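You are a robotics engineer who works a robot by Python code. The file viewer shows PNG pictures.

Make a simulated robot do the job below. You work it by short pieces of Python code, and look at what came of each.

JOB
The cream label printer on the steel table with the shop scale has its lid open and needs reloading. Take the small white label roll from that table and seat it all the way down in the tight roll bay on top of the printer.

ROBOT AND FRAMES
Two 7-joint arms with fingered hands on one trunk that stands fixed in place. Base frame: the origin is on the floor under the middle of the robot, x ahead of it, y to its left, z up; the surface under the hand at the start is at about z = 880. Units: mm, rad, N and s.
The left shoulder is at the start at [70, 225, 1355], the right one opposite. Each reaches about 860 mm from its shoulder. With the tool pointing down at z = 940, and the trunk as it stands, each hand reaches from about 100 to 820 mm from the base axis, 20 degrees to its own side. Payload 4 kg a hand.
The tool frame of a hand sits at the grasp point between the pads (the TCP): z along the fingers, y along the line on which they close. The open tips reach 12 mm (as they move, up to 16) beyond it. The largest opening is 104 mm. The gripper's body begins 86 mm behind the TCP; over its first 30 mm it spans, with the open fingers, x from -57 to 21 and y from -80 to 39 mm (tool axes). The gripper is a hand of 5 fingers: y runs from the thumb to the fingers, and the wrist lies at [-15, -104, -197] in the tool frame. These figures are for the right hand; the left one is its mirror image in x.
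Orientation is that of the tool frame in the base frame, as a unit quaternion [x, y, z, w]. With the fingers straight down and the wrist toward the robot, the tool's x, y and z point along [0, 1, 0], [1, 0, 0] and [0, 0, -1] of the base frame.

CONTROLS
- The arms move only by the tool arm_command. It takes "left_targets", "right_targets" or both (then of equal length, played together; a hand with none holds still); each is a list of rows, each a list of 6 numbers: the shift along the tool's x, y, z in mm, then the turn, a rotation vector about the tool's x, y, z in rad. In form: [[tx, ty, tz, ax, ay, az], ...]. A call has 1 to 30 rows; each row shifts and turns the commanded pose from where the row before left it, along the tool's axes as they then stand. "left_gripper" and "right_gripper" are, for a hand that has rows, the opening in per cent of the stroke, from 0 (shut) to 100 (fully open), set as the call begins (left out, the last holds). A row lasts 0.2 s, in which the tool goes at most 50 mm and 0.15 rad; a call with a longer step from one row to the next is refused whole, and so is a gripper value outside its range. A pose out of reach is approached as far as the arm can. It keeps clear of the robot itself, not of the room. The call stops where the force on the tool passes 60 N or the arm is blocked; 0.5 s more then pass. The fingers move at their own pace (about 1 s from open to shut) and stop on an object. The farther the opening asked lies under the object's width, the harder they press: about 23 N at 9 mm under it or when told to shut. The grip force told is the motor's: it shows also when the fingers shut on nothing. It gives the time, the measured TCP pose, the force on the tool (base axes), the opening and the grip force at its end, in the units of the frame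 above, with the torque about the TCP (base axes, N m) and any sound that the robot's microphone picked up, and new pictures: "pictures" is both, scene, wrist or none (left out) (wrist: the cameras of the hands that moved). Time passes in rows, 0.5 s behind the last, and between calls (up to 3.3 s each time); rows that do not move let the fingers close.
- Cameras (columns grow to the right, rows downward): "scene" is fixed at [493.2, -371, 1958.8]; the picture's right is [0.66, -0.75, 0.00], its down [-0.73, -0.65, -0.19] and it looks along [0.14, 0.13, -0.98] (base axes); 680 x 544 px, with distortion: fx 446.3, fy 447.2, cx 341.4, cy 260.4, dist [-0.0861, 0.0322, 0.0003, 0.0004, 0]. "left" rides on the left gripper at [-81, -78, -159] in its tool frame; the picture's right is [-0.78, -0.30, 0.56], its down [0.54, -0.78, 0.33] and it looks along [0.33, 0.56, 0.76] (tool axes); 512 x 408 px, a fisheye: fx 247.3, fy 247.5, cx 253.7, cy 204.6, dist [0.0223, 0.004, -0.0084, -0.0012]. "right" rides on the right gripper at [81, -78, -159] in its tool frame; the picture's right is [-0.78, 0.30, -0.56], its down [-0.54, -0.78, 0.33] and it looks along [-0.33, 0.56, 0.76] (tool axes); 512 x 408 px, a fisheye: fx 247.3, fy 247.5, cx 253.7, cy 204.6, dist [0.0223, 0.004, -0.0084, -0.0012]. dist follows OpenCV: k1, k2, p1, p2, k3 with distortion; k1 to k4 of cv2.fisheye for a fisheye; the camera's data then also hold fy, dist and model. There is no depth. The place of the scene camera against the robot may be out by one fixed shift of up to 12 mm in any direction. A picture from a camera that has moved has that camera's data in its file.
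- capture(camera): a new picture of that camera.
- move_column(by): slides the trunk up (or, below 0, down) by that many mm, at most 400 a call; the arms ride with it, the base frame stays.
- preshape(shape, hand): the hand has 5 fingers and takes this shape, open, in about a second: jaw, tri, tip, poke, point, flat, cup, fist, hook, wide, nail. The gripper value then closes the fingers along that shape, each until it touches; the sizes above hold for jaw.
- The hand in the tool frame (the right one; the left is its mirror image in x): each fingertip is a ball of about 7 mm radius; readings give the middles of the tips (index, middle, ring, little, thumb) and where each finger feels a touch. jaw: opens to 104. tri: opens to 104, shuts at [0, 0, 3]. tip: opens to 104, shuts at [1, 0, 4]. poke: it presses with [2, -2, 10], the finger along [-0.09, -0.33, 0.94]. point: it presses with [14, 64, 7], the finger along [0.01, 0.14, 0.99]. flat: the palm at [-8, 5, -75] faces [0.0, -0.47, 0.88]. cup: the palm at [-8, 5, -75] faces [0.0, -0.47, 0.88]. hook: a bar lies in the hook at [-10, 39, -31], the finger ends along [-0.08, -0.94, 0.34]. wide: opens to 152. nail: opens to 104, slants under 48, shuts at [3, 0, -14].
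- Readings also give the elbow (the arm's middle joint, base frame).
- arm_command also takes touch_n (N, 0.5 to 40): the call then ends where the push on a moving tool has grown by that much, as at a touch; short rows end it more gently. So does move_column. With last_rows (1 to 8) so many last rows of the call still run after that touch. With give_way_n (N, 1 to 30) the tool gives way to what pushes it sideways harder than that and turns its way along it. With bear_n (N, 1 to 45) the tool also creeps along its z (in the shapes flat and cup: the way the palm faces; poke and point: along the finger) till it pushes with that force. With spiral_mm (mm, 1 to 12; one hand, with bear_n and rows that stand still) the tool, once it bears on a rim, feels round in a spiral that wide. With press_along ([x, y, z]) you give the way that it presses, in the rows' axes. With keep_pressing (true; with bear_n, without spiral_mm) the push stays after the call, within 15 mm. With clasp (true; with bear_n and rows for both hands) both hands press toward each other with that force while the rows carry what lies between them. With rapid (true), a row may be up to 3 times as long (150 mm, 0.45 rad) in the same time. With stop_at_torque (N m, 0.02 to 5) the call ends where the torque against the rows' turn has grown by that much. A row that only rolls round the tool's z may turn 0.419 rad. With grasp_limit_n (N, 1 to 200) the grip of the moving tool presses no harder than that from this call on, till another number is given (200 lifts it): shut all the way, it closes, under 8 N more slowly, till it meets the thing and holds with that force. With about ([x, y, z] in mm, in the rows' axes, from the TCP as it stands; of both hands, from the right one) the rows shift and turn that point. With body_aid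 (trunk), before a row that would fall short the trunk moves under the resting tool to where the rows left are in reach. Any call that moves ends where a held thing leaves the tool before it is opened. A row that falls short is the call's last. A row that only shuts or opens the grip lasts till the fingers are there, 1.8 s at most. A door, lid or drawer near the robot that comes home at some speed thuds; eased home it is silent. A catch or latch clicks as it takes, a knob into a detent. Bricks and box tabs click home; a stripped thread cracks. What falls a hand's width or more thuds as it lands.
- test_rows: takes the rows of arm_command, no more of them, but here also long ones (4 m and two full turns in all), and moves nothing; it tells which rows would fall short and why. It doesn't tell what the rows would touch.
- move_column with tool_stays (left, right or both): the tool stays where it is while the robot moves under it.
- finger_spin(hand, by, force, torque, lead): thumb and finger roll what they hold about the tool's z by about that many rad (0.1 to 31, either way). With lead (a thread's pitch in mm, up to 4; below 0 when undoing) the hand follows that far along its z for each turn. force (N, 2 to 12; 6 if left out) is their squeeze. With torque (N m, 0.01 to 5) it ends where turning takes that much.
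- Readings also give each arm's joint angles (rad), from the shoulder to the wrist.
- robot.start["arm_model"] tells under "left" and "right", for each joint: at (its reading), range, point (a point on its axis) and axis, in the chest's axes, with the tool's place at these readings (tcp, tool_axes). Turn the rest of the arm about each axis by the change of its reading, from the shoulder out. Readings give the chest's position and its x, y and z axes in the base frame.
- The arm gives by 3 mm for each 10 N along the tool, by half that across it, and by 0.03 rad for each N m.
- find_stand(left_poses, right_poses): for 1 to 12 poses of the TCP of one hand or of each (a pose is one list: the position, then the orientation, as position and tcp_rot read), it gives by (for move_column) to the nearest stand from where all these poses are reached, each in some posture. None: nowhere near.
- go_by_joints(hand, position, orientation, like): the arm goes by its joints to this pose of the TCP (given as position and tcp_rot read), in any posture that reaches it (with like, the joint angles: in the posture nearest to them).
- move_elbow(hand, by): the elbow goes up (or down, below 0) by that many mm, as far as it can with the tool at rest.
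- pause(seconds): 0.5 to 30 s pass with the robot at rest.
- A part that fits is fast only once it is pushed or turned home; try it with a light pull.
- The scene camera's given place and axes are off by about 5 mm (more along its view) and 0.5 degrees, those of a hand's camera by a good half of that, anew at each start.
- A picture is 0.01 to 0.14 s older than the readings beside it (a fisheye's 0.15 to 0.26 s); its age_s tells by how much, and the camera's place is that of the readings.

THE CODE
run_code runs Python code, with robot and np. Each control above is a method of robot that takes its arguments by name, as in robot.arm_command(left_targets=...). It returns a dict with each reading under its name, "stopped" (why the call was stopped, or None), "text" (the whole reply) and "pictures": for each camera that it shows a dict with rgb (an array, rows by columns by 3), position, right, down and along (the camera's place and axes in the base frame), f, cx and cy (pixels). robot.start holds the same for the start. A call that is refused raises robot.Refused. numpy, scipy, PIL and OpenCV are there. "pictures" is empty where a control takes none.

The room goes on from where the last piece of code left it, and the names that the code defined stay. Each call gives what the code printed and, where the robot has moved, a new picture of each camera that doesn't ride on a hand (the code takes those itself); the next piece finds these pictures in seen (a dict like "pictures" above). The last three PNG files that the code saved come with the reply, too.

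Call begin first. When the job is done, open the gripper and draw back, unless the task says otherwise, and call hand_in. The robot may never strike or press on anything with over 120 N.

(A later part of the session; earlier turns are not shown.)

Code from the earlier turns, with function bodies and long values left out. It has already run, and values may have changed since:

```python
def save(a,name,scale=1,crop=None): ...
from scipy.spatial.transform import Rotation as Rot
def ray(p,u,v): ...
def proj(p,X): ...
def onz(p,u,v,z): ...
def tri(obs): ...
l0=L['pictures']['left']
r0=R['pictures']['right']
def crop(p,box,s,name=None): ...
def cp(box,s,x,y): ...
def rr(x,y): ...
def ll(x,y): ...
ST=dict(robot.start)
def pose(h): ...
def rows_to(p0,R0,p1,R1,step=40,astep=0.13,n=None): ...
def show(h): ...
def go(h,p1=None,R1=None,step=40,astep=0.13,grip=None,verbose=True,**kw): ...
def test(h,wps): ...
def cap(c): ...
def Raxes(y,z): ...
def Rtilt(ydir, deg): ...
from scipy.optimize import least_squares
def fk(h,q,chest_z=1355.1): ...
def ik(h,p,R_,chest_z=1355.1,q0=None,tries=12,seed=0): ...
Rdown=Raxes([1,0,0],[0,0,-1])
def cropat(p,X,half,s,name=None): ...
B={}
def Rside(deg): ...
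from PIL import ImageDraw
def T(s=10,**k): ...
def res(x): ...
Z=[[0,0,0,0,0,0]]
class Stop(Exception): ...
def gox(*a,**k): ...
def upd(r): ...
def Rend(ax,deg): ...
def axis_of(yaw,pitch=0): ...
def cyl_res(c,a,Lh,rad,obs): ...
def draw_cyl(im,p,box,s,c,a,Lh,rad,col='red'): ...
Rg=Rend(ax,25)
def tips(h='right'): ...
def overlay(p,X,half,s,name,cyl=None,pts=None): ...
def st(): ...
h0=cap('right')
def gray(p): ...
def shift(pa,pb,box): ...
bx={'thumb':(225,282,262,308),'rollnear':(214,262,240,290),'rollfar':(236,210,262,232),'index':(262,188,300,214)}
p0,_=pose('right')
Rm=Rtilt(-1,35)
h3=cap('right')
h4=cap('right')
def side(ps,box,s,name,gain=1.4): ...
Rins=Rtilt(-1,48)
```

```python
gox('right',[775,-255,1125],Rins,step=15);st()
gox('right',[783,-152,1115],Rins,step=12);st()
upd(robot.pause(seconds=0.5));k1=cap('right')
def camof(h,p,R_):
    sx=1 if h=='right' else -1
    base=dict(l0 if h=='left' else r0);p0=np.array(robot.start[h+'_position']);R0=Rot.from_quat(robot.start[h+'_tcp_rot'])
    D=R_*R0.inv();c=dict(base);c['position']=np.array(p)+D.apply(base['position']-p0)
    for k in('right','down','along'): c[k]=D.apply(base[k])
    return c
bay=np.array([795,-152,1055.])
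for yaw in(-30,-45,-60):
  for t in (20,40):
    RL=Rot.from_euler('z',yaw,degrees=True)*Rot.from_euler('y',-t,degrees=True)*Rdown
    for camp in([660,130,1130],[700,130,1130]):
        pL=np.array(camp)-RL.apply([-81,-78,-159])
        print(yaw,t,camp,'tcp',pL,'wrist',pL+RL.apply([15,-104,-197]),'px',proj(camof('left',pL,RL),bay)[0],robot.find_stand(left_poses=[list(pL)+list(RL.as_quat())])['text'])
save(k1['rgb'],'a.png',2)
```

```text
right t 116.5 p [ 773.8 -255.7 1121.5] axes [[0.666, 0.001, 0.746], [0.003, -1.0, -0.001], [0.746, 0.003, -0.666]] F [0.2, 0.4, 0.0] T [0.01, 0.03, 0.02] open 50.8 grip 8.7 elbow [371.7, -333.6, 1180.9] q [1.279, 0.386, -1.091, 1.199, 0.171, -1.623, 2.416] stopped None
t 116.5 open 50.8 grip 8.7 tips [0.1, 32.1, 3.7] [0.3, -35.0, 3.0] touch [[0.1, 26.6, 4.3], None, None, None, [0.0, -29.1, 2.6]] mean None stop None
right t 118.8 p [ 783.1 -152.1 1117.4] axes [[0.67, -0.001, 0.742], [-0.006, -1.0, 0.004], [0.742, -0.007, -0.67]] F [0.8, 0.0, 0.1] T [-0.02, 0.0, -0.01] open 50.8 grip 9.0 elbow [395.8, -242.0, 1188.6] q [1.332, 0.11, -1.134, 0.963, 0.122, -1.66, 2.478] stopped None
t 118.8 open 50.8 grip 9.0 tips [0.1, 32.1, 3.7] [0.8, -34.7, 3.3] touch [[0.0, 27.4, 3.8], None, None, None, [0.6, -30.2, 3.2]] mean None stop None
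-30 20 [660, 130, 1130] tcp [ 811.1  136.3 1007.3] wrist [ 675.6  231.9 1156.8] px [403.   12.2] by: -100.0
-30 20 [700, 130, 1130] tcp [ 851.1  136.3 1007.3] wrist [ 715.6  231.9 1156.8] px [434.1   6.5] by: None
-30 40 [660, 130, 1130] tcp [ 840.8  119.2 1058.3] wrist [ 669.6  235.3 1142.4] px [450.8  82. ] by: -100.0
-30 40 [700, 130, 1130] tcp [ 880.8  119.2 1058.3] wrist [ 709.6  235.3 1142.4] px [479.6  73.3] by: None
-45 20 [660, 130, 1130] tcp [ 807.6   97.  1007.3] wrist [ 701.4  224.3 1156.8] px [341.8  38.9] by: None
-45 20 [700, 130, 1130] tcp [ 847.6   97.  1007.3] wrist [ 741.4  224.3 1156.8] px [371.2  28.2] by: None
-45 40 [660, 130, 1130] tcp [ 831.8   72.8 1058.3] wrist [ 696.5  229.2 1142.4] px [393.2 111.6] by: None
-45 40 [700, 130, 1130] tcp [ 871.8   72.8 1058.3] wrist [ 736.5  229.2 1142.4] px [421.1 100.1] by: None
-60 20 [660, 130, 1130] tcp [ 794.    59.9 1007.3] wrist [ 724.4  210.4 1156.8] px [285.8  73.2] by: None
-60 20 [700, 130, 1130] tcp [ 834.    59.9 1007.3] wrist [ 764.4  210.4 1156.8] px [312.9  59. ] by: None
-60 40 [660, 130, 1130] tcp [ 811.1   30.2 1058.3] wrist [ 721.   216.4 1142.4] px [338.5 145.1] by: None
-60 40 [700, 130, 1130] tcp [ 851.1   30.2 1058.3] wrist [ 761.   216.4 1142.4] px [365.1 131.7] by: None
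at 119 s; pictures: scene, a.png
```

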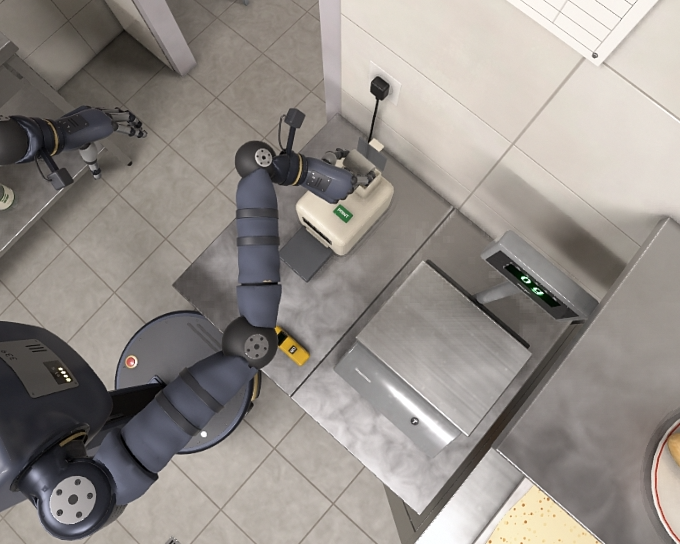

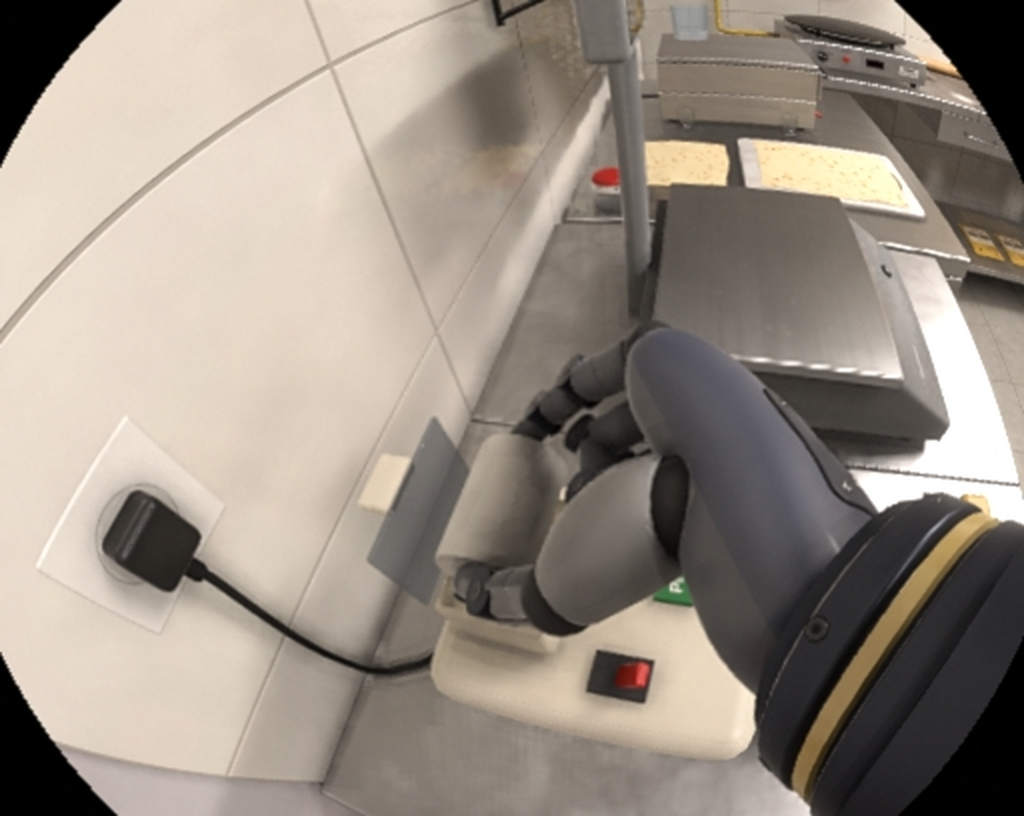

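```python
RL=Rot.from_euler('z',-45,degrees=True)*Rot.from_euler('y',-35,degrees=True)*Rdown
pL=np.array([625,115,1115])-RL.apply([-81,-78,-159]);print(pL)
mid=np.array([660,140,1110.])
test('left',[(mid,RL),(pL,RL)])
gox('left',mid,RL,step=30,astep=0.1)
gox('left',pL,RL,step=25)
upd(robot.pause(seconds=0.5));st();show('right')
m1=cap('left');k1=cap('right');save(m1['rgb'],'a.png',2)
_,B['m1']=cropat(m1,[795,-152,1070],50,10,'b.png')
_,B['k1']=cropat(k1,[790,-152,1090],64,8,'c.png')
```

```text
[ 791.9   62.6 1029.5]
every row is in reach
left fingertips at the last pose, as now bent (base frame): [[822.0, 23.0, 1061.0], [835.0, 34.0, 1060.0], [846.0, 47.0, 1064.0], [847.0, 67.0, 1078.0], [758.0, 95.0, 994.0]]
left t 122.4 p [ 657.7  139.8 1109.2] axes [[0.708, 0.706, 0.001], [0.577, -0.579, 0.576], [0.408, -0.407, -0.817]] F [-0.3, -0.4, 0.2] T [-0.02, 0.01, 0.03] open 103.8 grip 0.0 elbow [296.1, 452.6, 1338.5] q [1.95, 0.81, -2.286, 1.642, -2.004, -0.157, -2.498] stopped None
left t 124.4 p [ 792.7   63.4 1029.2] axes [[0.709, 0.705, -0.001], [0.578, -0.581, 0.573], [0.403, -0.407, -0.82]] F [0.7, -0.1, 0.6] T [0.06, -0.01, 0.03] open 103.8 grip 0.0 elbow [395.0, 300.0, 1262.9] q [1.6, 0.264, -2.318, 0.778, -2.267, -0.426, -2.016] stopped None
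t 124.9 open 50.0 grip 9.3 tips [0.1, 32.1, 3.7] [0.6, -34.6, 3.2] touch [[-0.3, 27.6, 3.7], None, None, None, [0.7, -28.7, 2.5]] mean [-0.18, 0.16, -0.35] stop None
right t 124.9 p [ 783.5 -152.3 1117.1] axes [[0.67, -0.001, 0.742], [-0.006, -1.0, 0.004], [0.742, -0.007, -0.67]] F [-0.2, -0.3, -0.4] T [0.04, -0.01, 0.01] open 50.0 grip 9.3 elbow [390.6, -242.5, 1196.2] q [1.323, 0.11, -1.138, 0.96, 0.119, -1.651, 2.485] stopped None
box (290, 36, 390, 136) s 10
box (185, 197, 313, 325) s 8
at 125 s; pictures: scene, a.png, b.png, c.png
```

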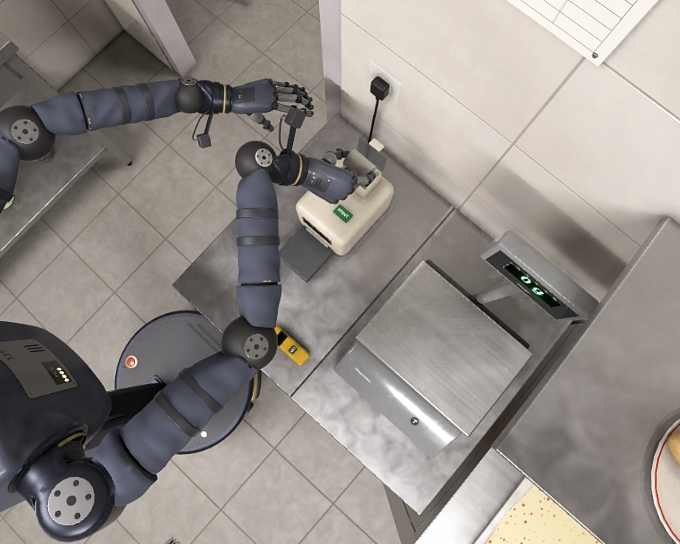

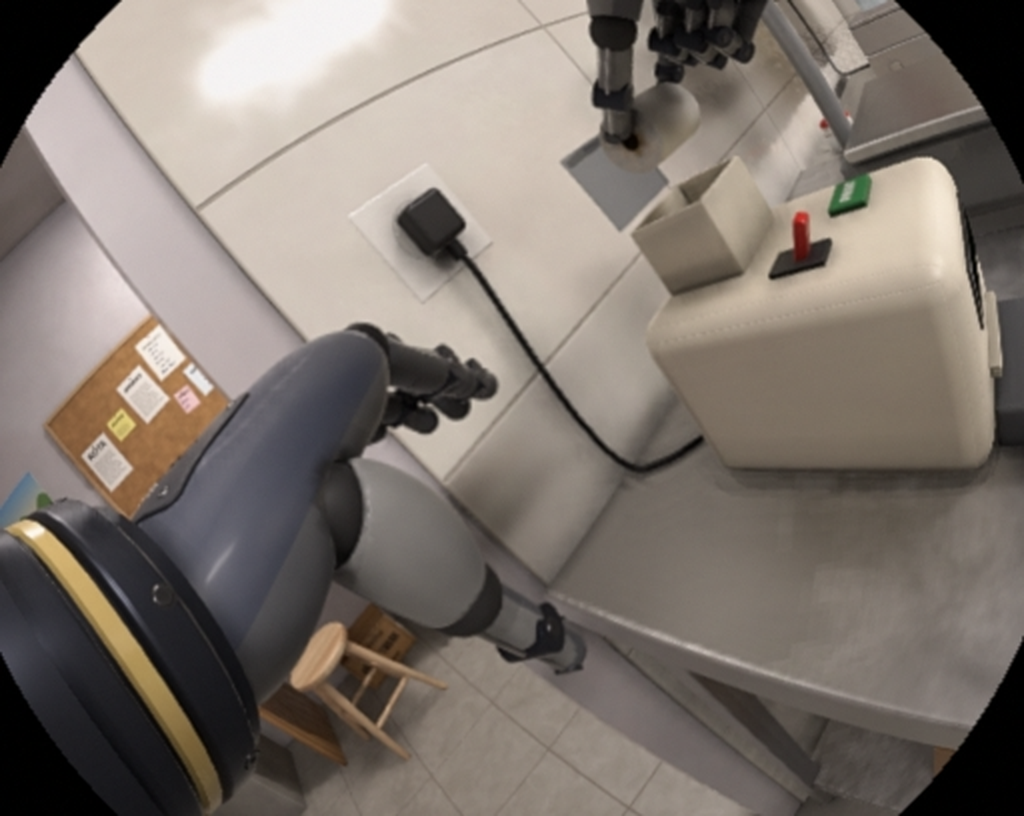

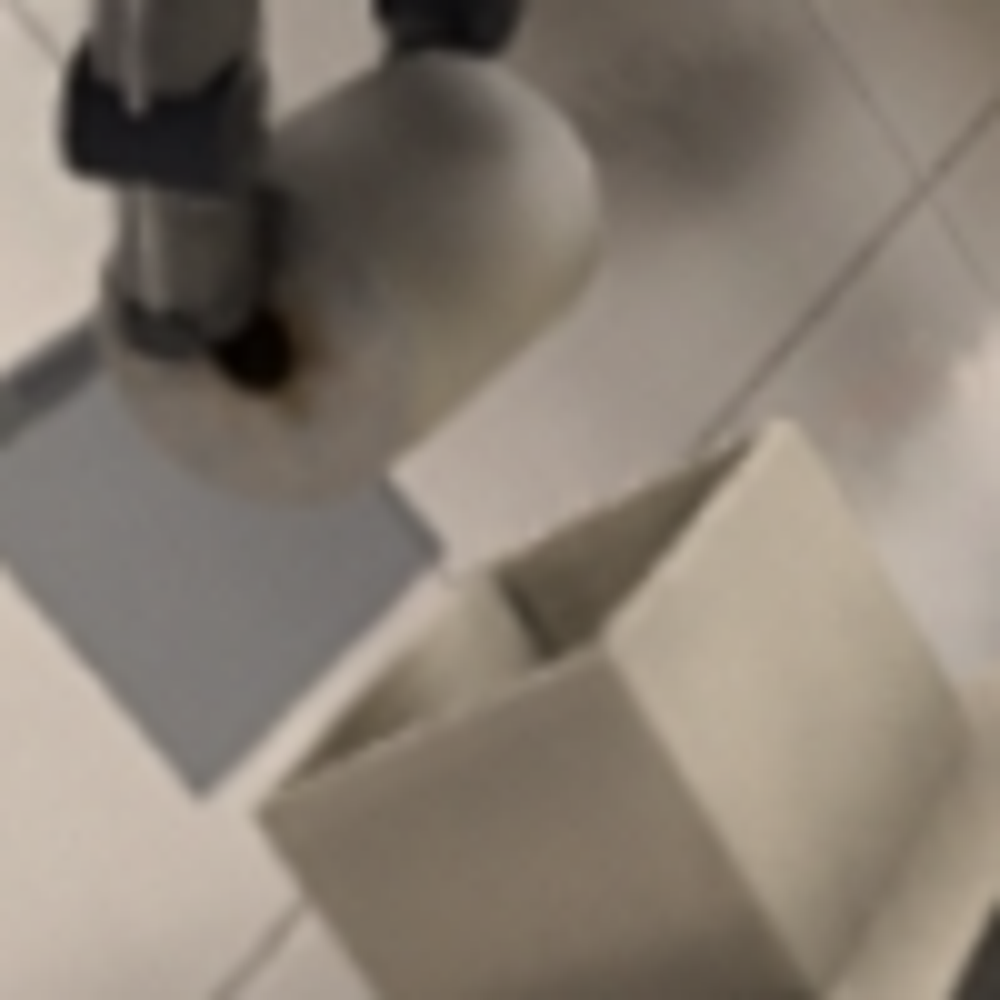

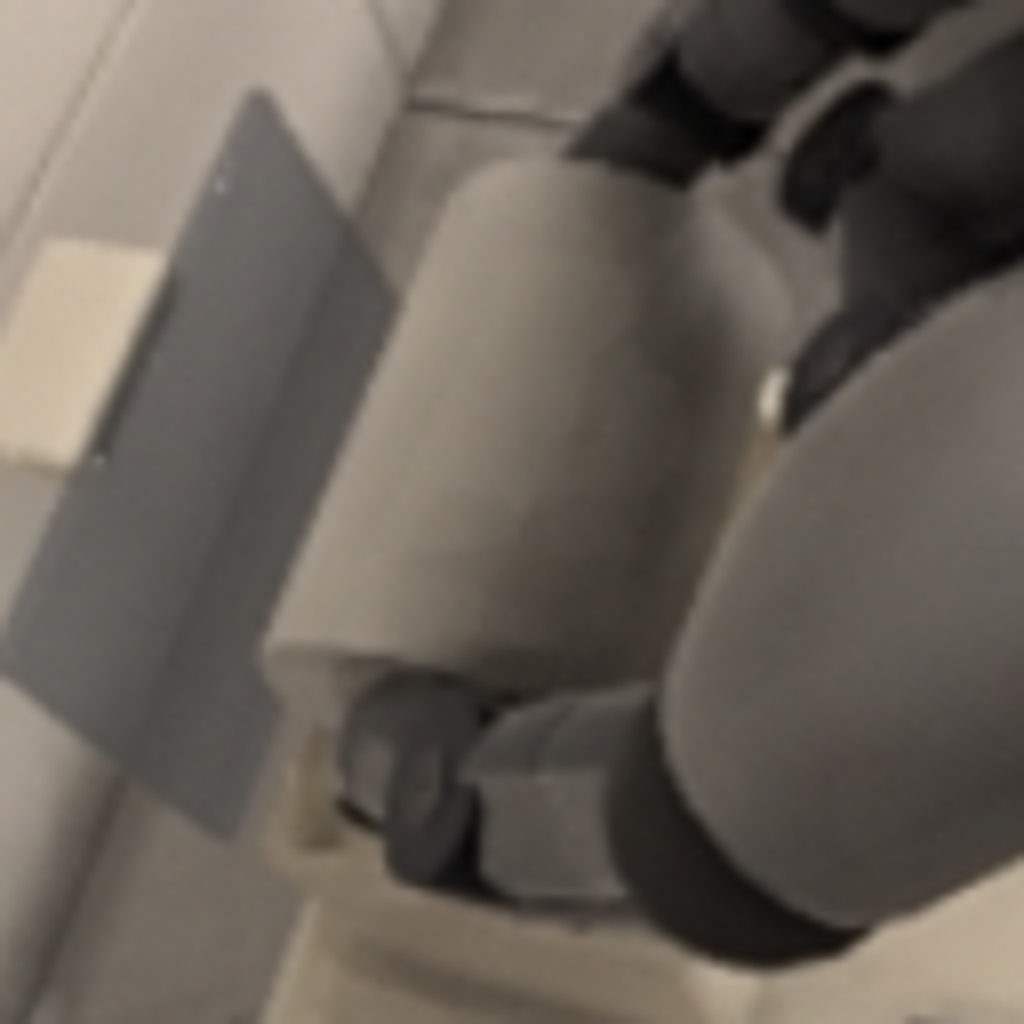

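```python
M={'farR':[821.3,-188.7,1055.2],'farL':[821.3,-115.8,1055.2],'nearL':[765.6,-115.9,1055.2],'nearR':[765.6,-188.7,1055.2],
   'lbR':[824,-189.4,1059],'lbL':[824,-115,1059],'ltR':[829,-189,1114.5],'ltL':[829,-114.6,1114.5],'ifarL':[818.3,-118.9,1055.2],'ifarR':[818.3,-185.6,1055.2]}
def register(p,box,s,d):
    X=np.array([M[k] for k in d]);uv=np.array([cp(box,s,*v) for v in d.values()])
    def mk(x):
        c=dict(p);c['position']=p['position']+x[:3];return c
    r=least_squares(lambda x:np.r_[(proj(mk(x),X)-uv).ravel(),x/8],np.zeros(3),diff_step=None)
    print('shift',r.x,'res',r.fun[:-3]);return mk(r.x)
mL=register(m1,B['m1'],10,{'farL':(256,815),'nearL':(603,645),'nearR':(785,417),'lbL':(200,803),'lbR':(445,553),'ifarR':(495,570)})
kR=register(k1,B['k1'],8,{'lbL':(232,845),'lbR':(402,300),'ltR':(258,85),'ltL':(-8,660),'ifarL':(295,848)})
obs=[(mL,B['m1'],10,[(420,455),(540,352),(320,110)],[(300,506),(180,470),(110,370),(400,440),(415,350)],[(440,48),(540,100),(602,220)]),
     (kR,B['k1'],8,[(300,570),(420,270),(725,490),(690,590)],[(262,660),(330,648),(440,665),(290,705)],[(470,178),(540,155),(650,175),(770,260)])]
s=least_squares(lambda x:cyl_res(x[:3],axis_of(x[3],x[4]),28,20,obs),[788,-152,1103,-1.57,0.01],diff_step=None,x_scale=[1,1,1,.02,.02])
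print(s.x,np.degrees(s.x[3:]),s.fun);fr=s.x
print('hole',onz(mL,*cp(B['m1'],10,253,350),fr[2]))
pR,RR=pose('right');print('in tool',RR.inv().apply(fr[:3]-pR),'offset',fr[:3]-pR)
def draw_bay(im,p,box,s):
    d=ImageDraw.Draw(im)
    for ks in(['farR','farL','nearL','nearR','farR'],['lbR','lbL','ltL','ltR','lbR']):
        uv=(proj(p,[M[k] for k in ks])+.5-np.array(box[:2]))*s;d.line([tuple(x) for x in uv],fill='lime')
    return im
a=draw_bay(draw_cyl(crop(m1,B['m1'],8),mL,B['m1'],8,fr[:3],axis_of(*fr[3:]),28,20),mL,B['m1'],8)
b=draw_bay(draw_cyl(crop(k1,B['k1'],8),kR,B['k1'],8,fr[:3],axis_of(*fr[3:]),28,20),kR,B['k1'],8).resize((800,800))
save(np.hstack([np.array(a),np.array(b)]),'a.png')
```

```text
shift [-5.5 -2.  -3.2] res [-1.  -0.1 -0.5  0.5  0.8 -0.2  1.1 -0.4  0.7  0.  -0.9  0.1]
shift [ 1.4 -1.3 -2.3] res [-0.9 -0.4  2.4  3.6  0.2 -1.4 -0.4  0.4 -1.  -1.8]
[ 785.9 -151.8 1100.4   -1.6   -0. ] [-90.6  -0.9] [ 0.7  0.7 -0.6  1.   0.3  0.5  0.6  0.3  1.7  0.4  0.1 -0.6 -0.2 -1.5
 -2.   0.4  0.6  0.1  0.   0.6  0.2  0.3  0.8]
hole [ 796.5 -139.2 1100.4]
in tool [-10.8  -0.6  13. ] offset [  2.4   0.5 -16.7]
at 125 s; pictures: a.png
```

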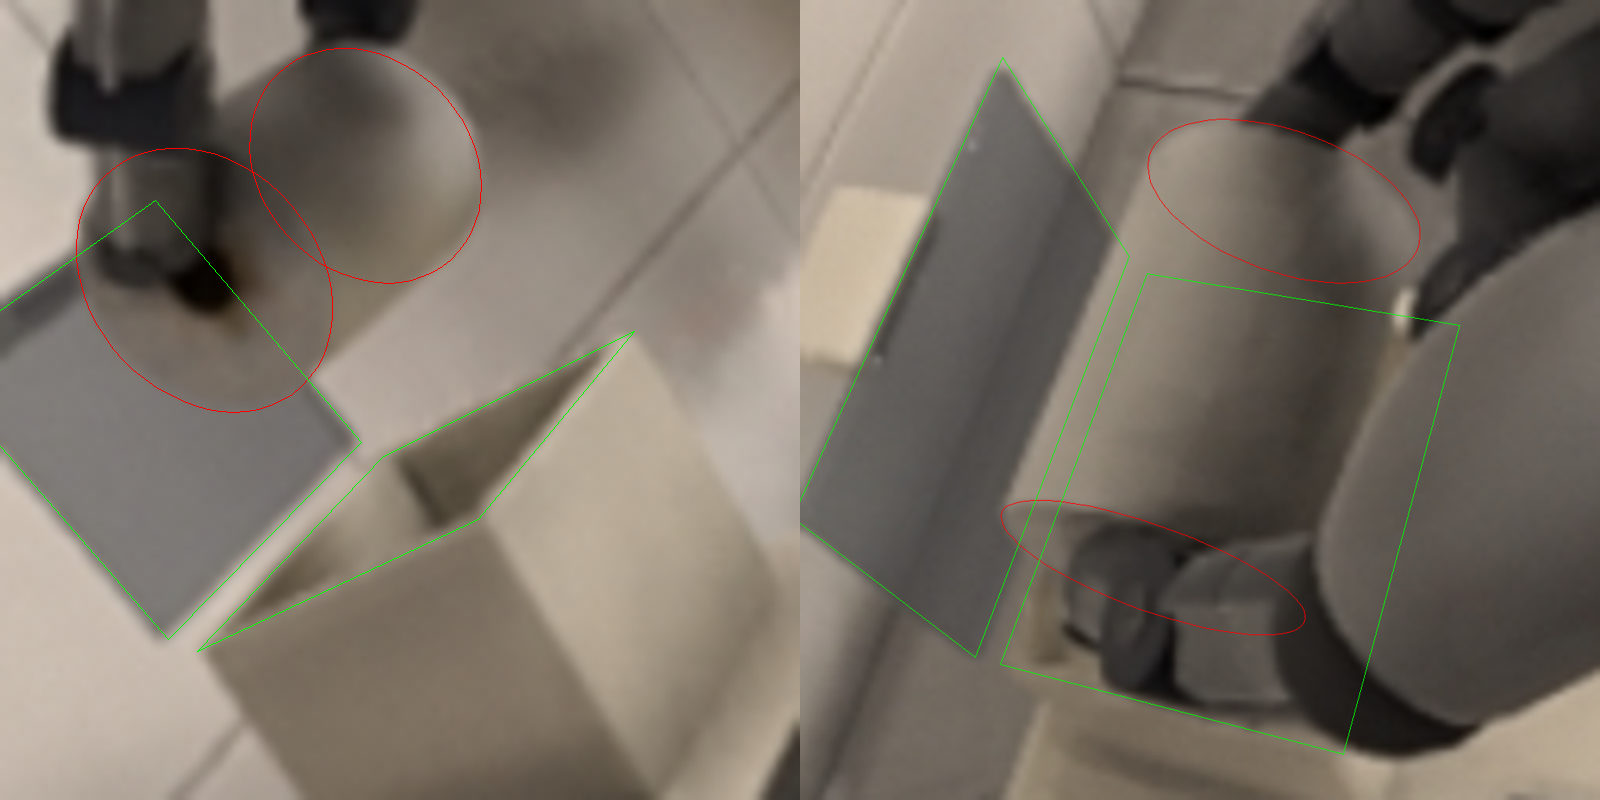

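```python
off=fr[:3]-pR;bayc=np.array([793.4,-152.2,1055.2]);aR=axis_of(*fr[3:])
def goc(target,step=5,**k):
    gox('right',np.array(target)-off,Rins,step=step,**k)
goc(bayc+[0,0,40]);goc(bayc+[0,0,24],touch_n=2)
upd(robot.pause(seconds=0.5));st();show('right')
def look(name='a.png'):
    m=cap('left');k=cap('right');c=pose('right')[0]+off;print('roll model',c)
    m_=dict(m);m_['position']=m['position']+(mL['position']-m1['position'])
    k_=dict(k);k_['position']=k['position']+(kR['position']-k1['position'])
    bl=(300,46,400,146);bk=(180,190,308,318)
    a=draw_bay(draw_cyl(crop(m,bl,9),m_,bl,9,c,aR,28,20),m_,bl,9)
    b=draw_bay(draw_cyl(crop(k,bk,7),k_,bk,7,c,aR,28,20),k_,bk,7).resize((900,900))
    save(np.hstack([np.array(a),np.array(b)]),name)
    save(np.clip(np.hstack([np.array(crop(m,bl,9)),np.array(crop(k,bk,7).resize((900,900)))])*1.2,0,255),'b.png');return m,k
m2,k2=look()
```

```text
right t 125.8 p [ 789.3 -151.4 1112.5] axes [[0.667, -0.003, 0.745], [-0.0, -1.0, -0.004], [0.745, 0.003, -0.667]] F [0.2, -0.2, -0.6] T [0.02, -0.01, 0.01] open 50.0 grip 8.8 elbow [393.1, -238.4, 1189.0] q [1.323, 0.099, -1.136, 0.922, 0.115, -1.611, 2.487] stopped None
right t 127.2 p [ 793.4 -152.4 1095.2] axes [[0.672, 0.004, 0.741], [0.004, -1.0, 0.002], [0.741, 0.002, -0.672]] F [0.6, 0.1, 0.1] T [0.05, 0.0, 0.01] open 50.0 grip 9.1 elbow [391.7, -235.7, 1183.3] q [1.302, 0.086, -1.141, 0.883, 0.101, -1.58, 2.494] stopped None
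t 127.7 open 50.0 grip 9.1 tips [0.1, 32.1, 3.7] [0.6, -34.6, 3.2] touch [[-0.5, 27.7, 4.3], None, None, None, [0.6, -28.8, 2.6]] mean [0.01, 0.16, -0.41] stop None
right t 127.7 p [ 793.4 -152.3 1095.3] axes [[0.672, 0.004, 0.741], [0.004, -1.0, 0.002], [0.741, 0.002, -0.672]] F [-1.0, 0.0, -1.2] T [-0.02, 0.04, 0.01] open 50.0 grip 9.1 elbow [391.7, -235.7, 1183.3] q [1.302, 0.086, -1.141, 0.883, 0.101, -1.58, 2.494] stopped None
roll model [ 795.8 -151.8 1078.6]
at 128 s; pictures: scene, a.png, b.png
```

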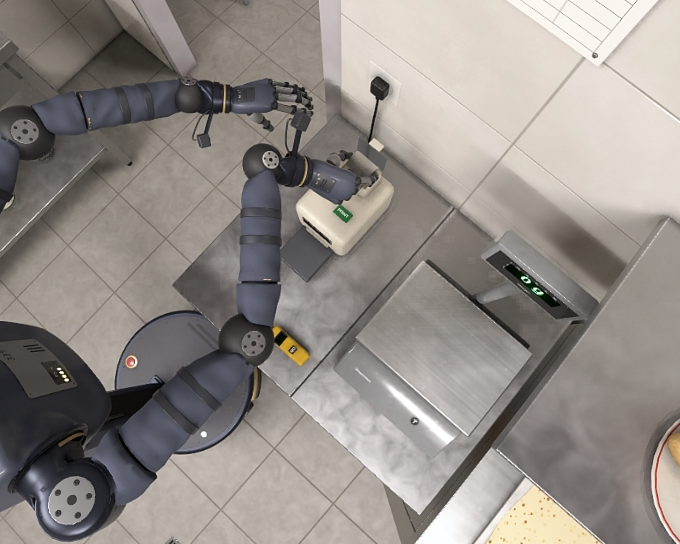

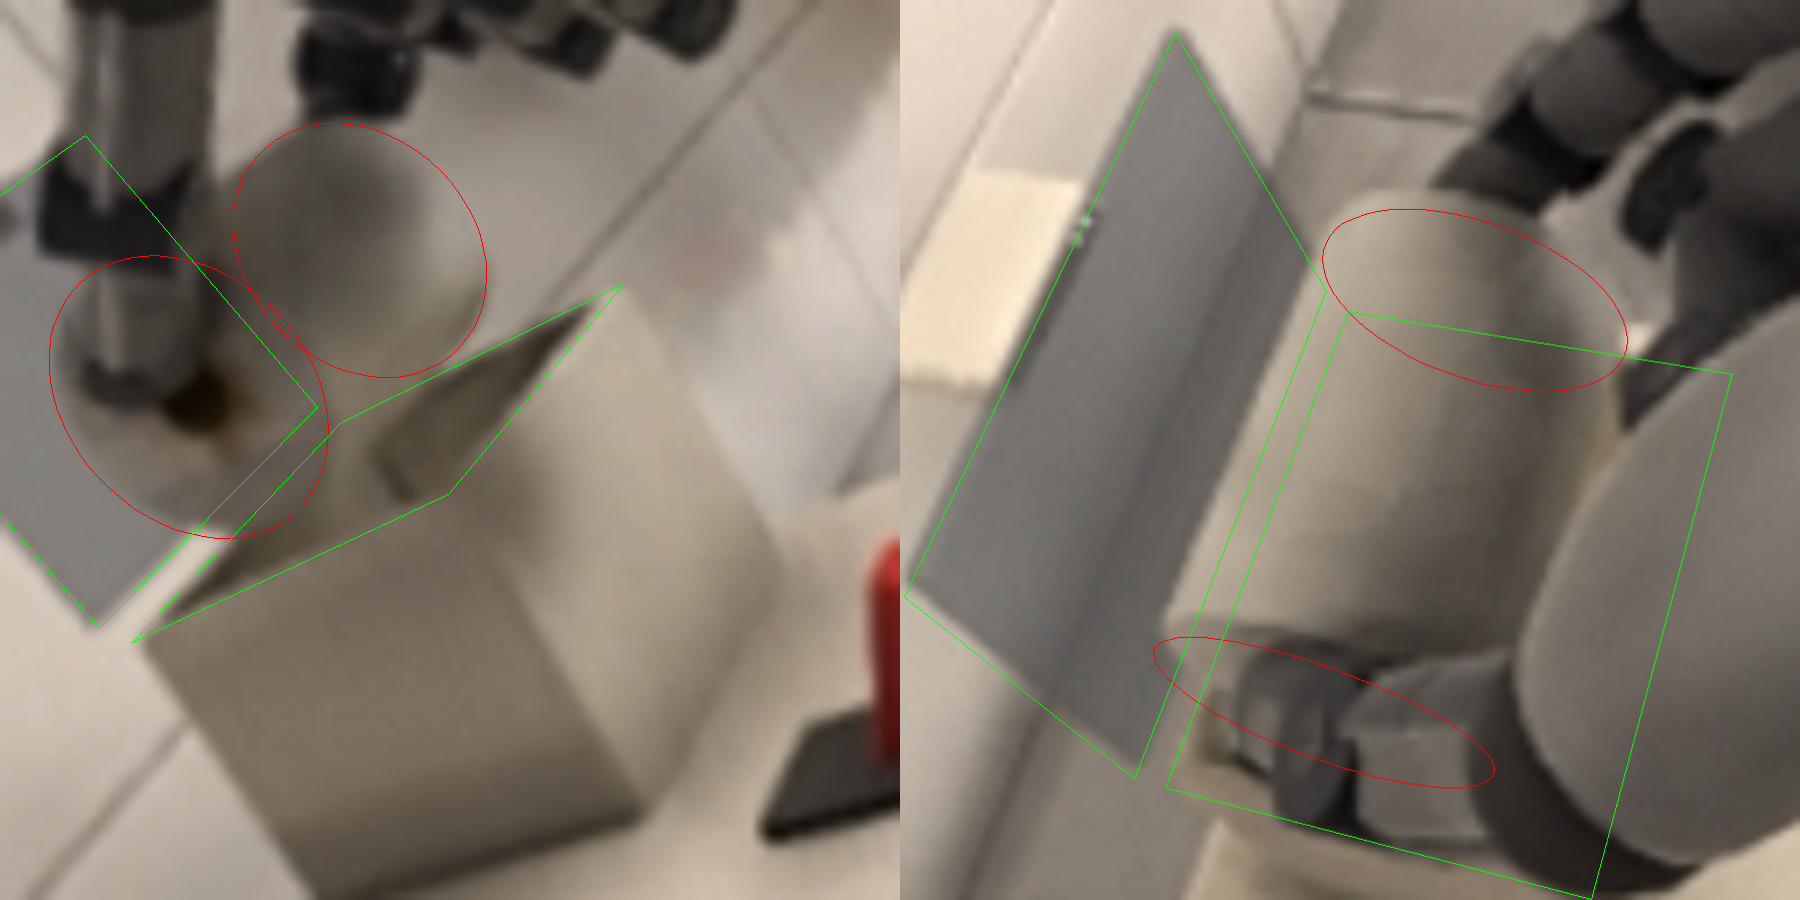

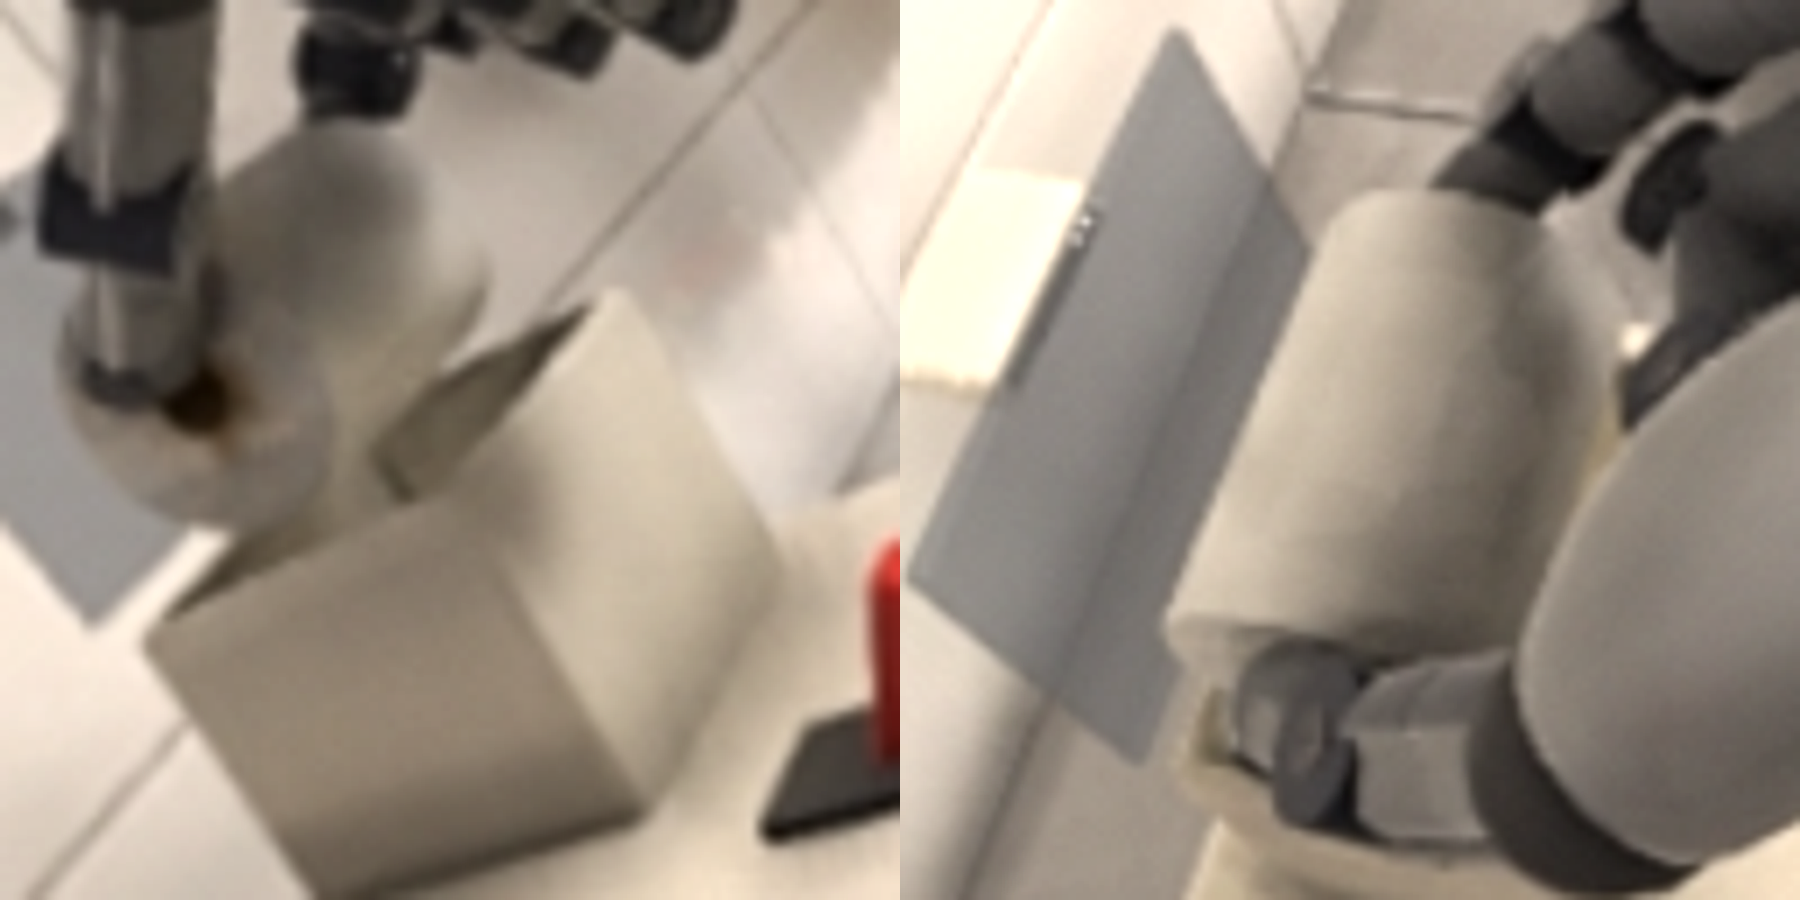

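```python
bl=(300,46,400,146);bk=(180,190,308,318);sk=900/128
mL2=register(m2,bl,9,{'farL':(141,650),'nearR':(615,287),'lbL':(95,632)})
kR2=register(k2,bk,sk,{'lbL':(242,768),'ltR':(276,25),'ltL':(8,578),'ifarL':(298,755),'farL':(272,778)})
obs=[(mL2,bl,9,[(440,360),(250,160)],[(56,350),(100,470),(220,530),(332,440),(300,505)],[(350,121),(450,180),(490,270)]),
     (kR2,bk,sk,[(310,520),(405,260),(705,440),(665,540)],[(266,630),(330,617),(430,632),(290,670)],[(440,210),(510,189),(600,200),(690,270)])]
s=least_squares(lambda x:cyl_res(x[:3],axis_of(x[3],x[4]),28,20,obs),[793,-152,1079,-1.57,0.01],x_scale=[1,1,1,.02,.02])
print(s.x,np.degrees(s.x[3:]),s.fun);fr2=s.x
```

```text
shift [-7.3 -0.4 -2.3] res [-1.  -0.4  0.6  0.3  0.5  0.1]
shift [ 1.   0.5 -1.9] res [-0.5 -0.4  0.5 -0.2  0.3  0.5  0.   0.5 -0.4 -0.5]
[ 795.2 -152.7 1079.5   -1.6   -0. ] [-89.5  -1. ] [-0.3 -0.2  0.3  0.1  0.3  0.   0.1  0.6  0.3  0.9  0.   1.1  0.9 -0.4
  0.1  0.1  0.5  0.   0.1  0.1  0.2  1.8]
at 128 s; pictures: none, as the robot has not moved
```

```python
def rel(d,n=1,h='right',R_=None,tail=0,**k):
    R_=Rins if R_ is None else R_
    row=[float(x) for x in R_.inv().apply(np.array(d,float)/n)]+[0,0,0]
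    r=upd(robot.arm_command(**{h+'_targets':[row]*n+Z*tail},**k));show(h);st();return r
rel([-1.7,0.4,0],1,tail=2)
rel([0,0,-15],10,tail=3,touch_n=2.5)
m3,k3=look()
```

```text
right t 128.4 p [ 791.  -153.  1093.6] axes [[0.672, 0.004, 0.741], [0.004, -1.0, 0.002], [0.741, 0.002, -0.672]] F [0.0, 0.0, -1.2] T [-0.03, 0.01, 0.01] open 50.0 grip 8.6 elbow [390.2, -238.3, 1183.8] q [1.299, 0.093, -1.14, 0.901, 0.101, -1.59, 2.496] stopped None
t 128.4 open 50.0 grip 8.6 tips [0.1, 32.1, 3.7] [0.6, -34.6, 3.2] touch [[-0.1, 27.5, 3.8], None, None, None, [-0.4, -30.8, 3.4]] mean [0.14, 0.2, -0.63] stop None
right t 131.4 p [ 792.1 -151.9 1079.4] axes [[0.672, 0.004, 0.741], [0.004, -1.0, 0.002], [0.741, 0.002, -0.672]] F [0.4, -0.5, -0.5] T [0.02, -0.01, -0.02] open 51.0 grip 9.1 elbow [390.7, -236.5, 1179.4] q [1.276, 0.087, -1.143, 0.887, 0.086, -1.569, 2.512] stopped None
t 131.4 open 51.0 grip 9.1 tips [0.1, 32.1, 3.7] [-0.7, -34.9, 2.1] touch [[0.1, 27.2, 3.9], None, None, None, [-1.1, -30.1, 2.9]] mean [-0.16, 0.18, -0.67] stop None
roll model [ 794.5 -151.4 1062.7]
at 131 s; pictures: scene, a.png, b.png
```

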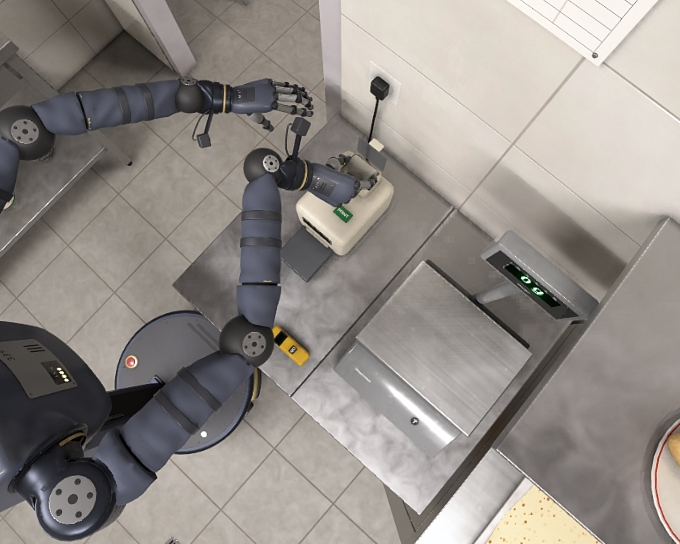

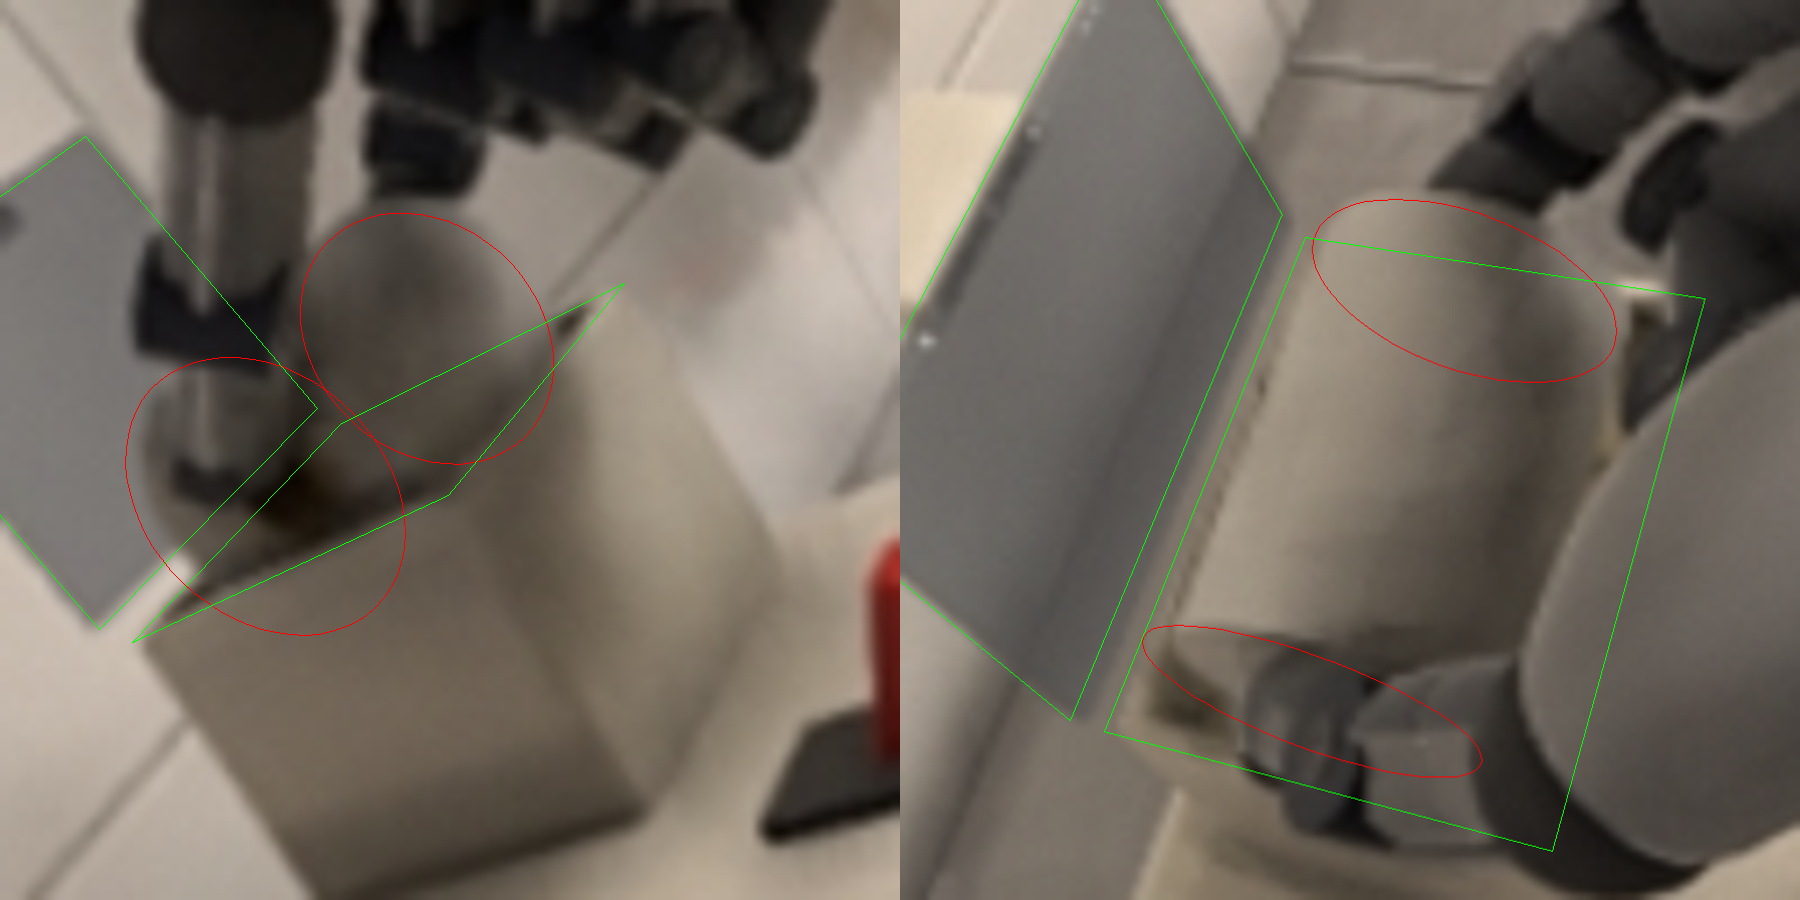

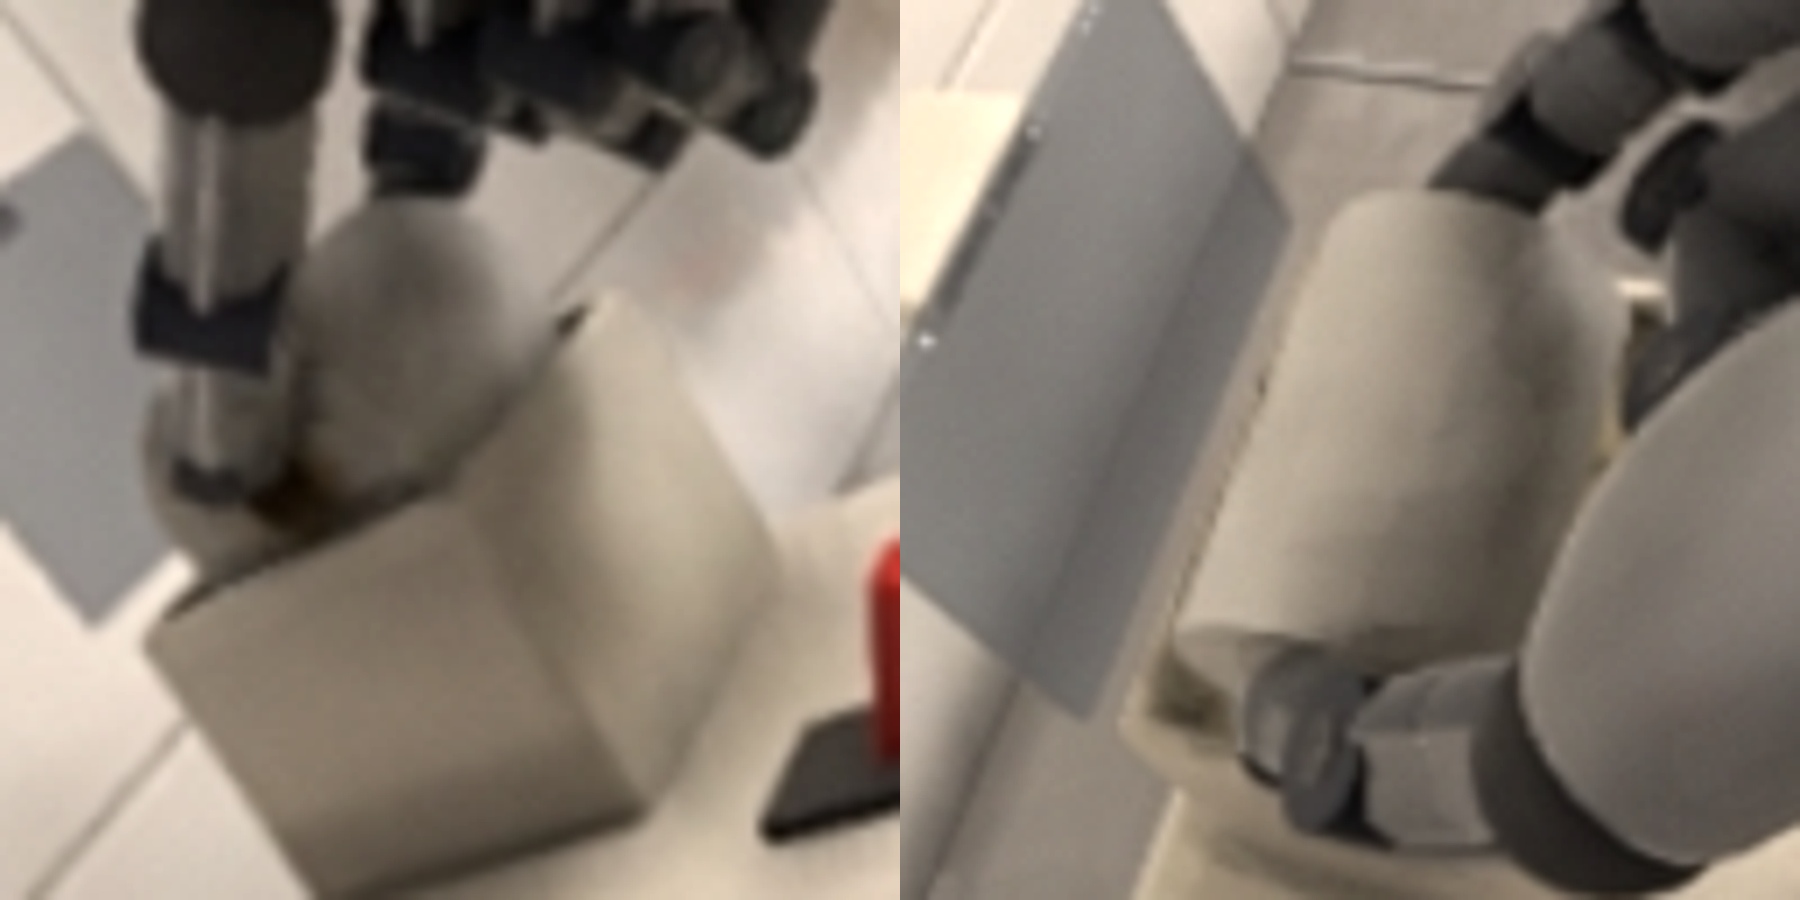

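```python
rel([0,0,-16],16,tail=3,touch_n=2.5)
upd(robot.pause(seconds=1));st();show('right')
m4,k4=look()
save(m4['rgb'],'a.png',2)
```

```text
right t 134.8 p [ 790.7 -152.2 1068.5] axes [[0.672, 0.004, 0.741], [0.004, -1.0, 0.002], [0.741, 0.002, -0.672]] F [0.2, 0.0, 0.7] T [0.03, 0.04, -0.02] open 50.7 grip 9.5 elbow [386.1, -231.7, 1171.6] q [1.262, 0.08, -1.143, 0.869, 0.075, -1.552, 2.522] stopped stopped in row 14 (right hand): the force on the tool changed by as much as was asked; the commanded pose now lies on the row's line, as far along as the tool got
t 134.8 open 50.7 grip 9.5 tips [0.1, 32.1, 3.7] [0.7, -35.3, 3.2] touch [[0.5, 28.3, 4.1], None, None, None, [0.9, -30.3, 4.0]] mean None stop stopped in row 14 (right hand): the force on the tool changed by as much as was asked; the commanded pose now lies on the row's line, as far along as the tool got
t 135.8 open 50.7 grip 9.2 tips [0.1, 32.1, 3.7] [0.7, -35.3, 3.2] touch [[-0.6, 27.6, 3.7], None, None, None, [1.3, -30.0, 3.8]] mean [-0.5, 0.04, 0.74] stop None
right t 135.8 p [ 790.7 -152.2 1068.6] axes [[0.672, 0.004, 0.741], [0.004, -1.0, 0.002], [0.741, 0.002, -0.672]] F [-0.1, -0.3, 0.8] T [-0.01, 0.01, 0.0] open 50.7 grip 9.2 elbow [386.1, -231.7, 1171.6] q [1.262, 0.08, -1.143, 0.869, 0.075, -1.552, 2.522] stopped None
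roll model [ 793.1 -151.7 1051.9]
at 136 s; pictures: scene, b.png, a.png
```

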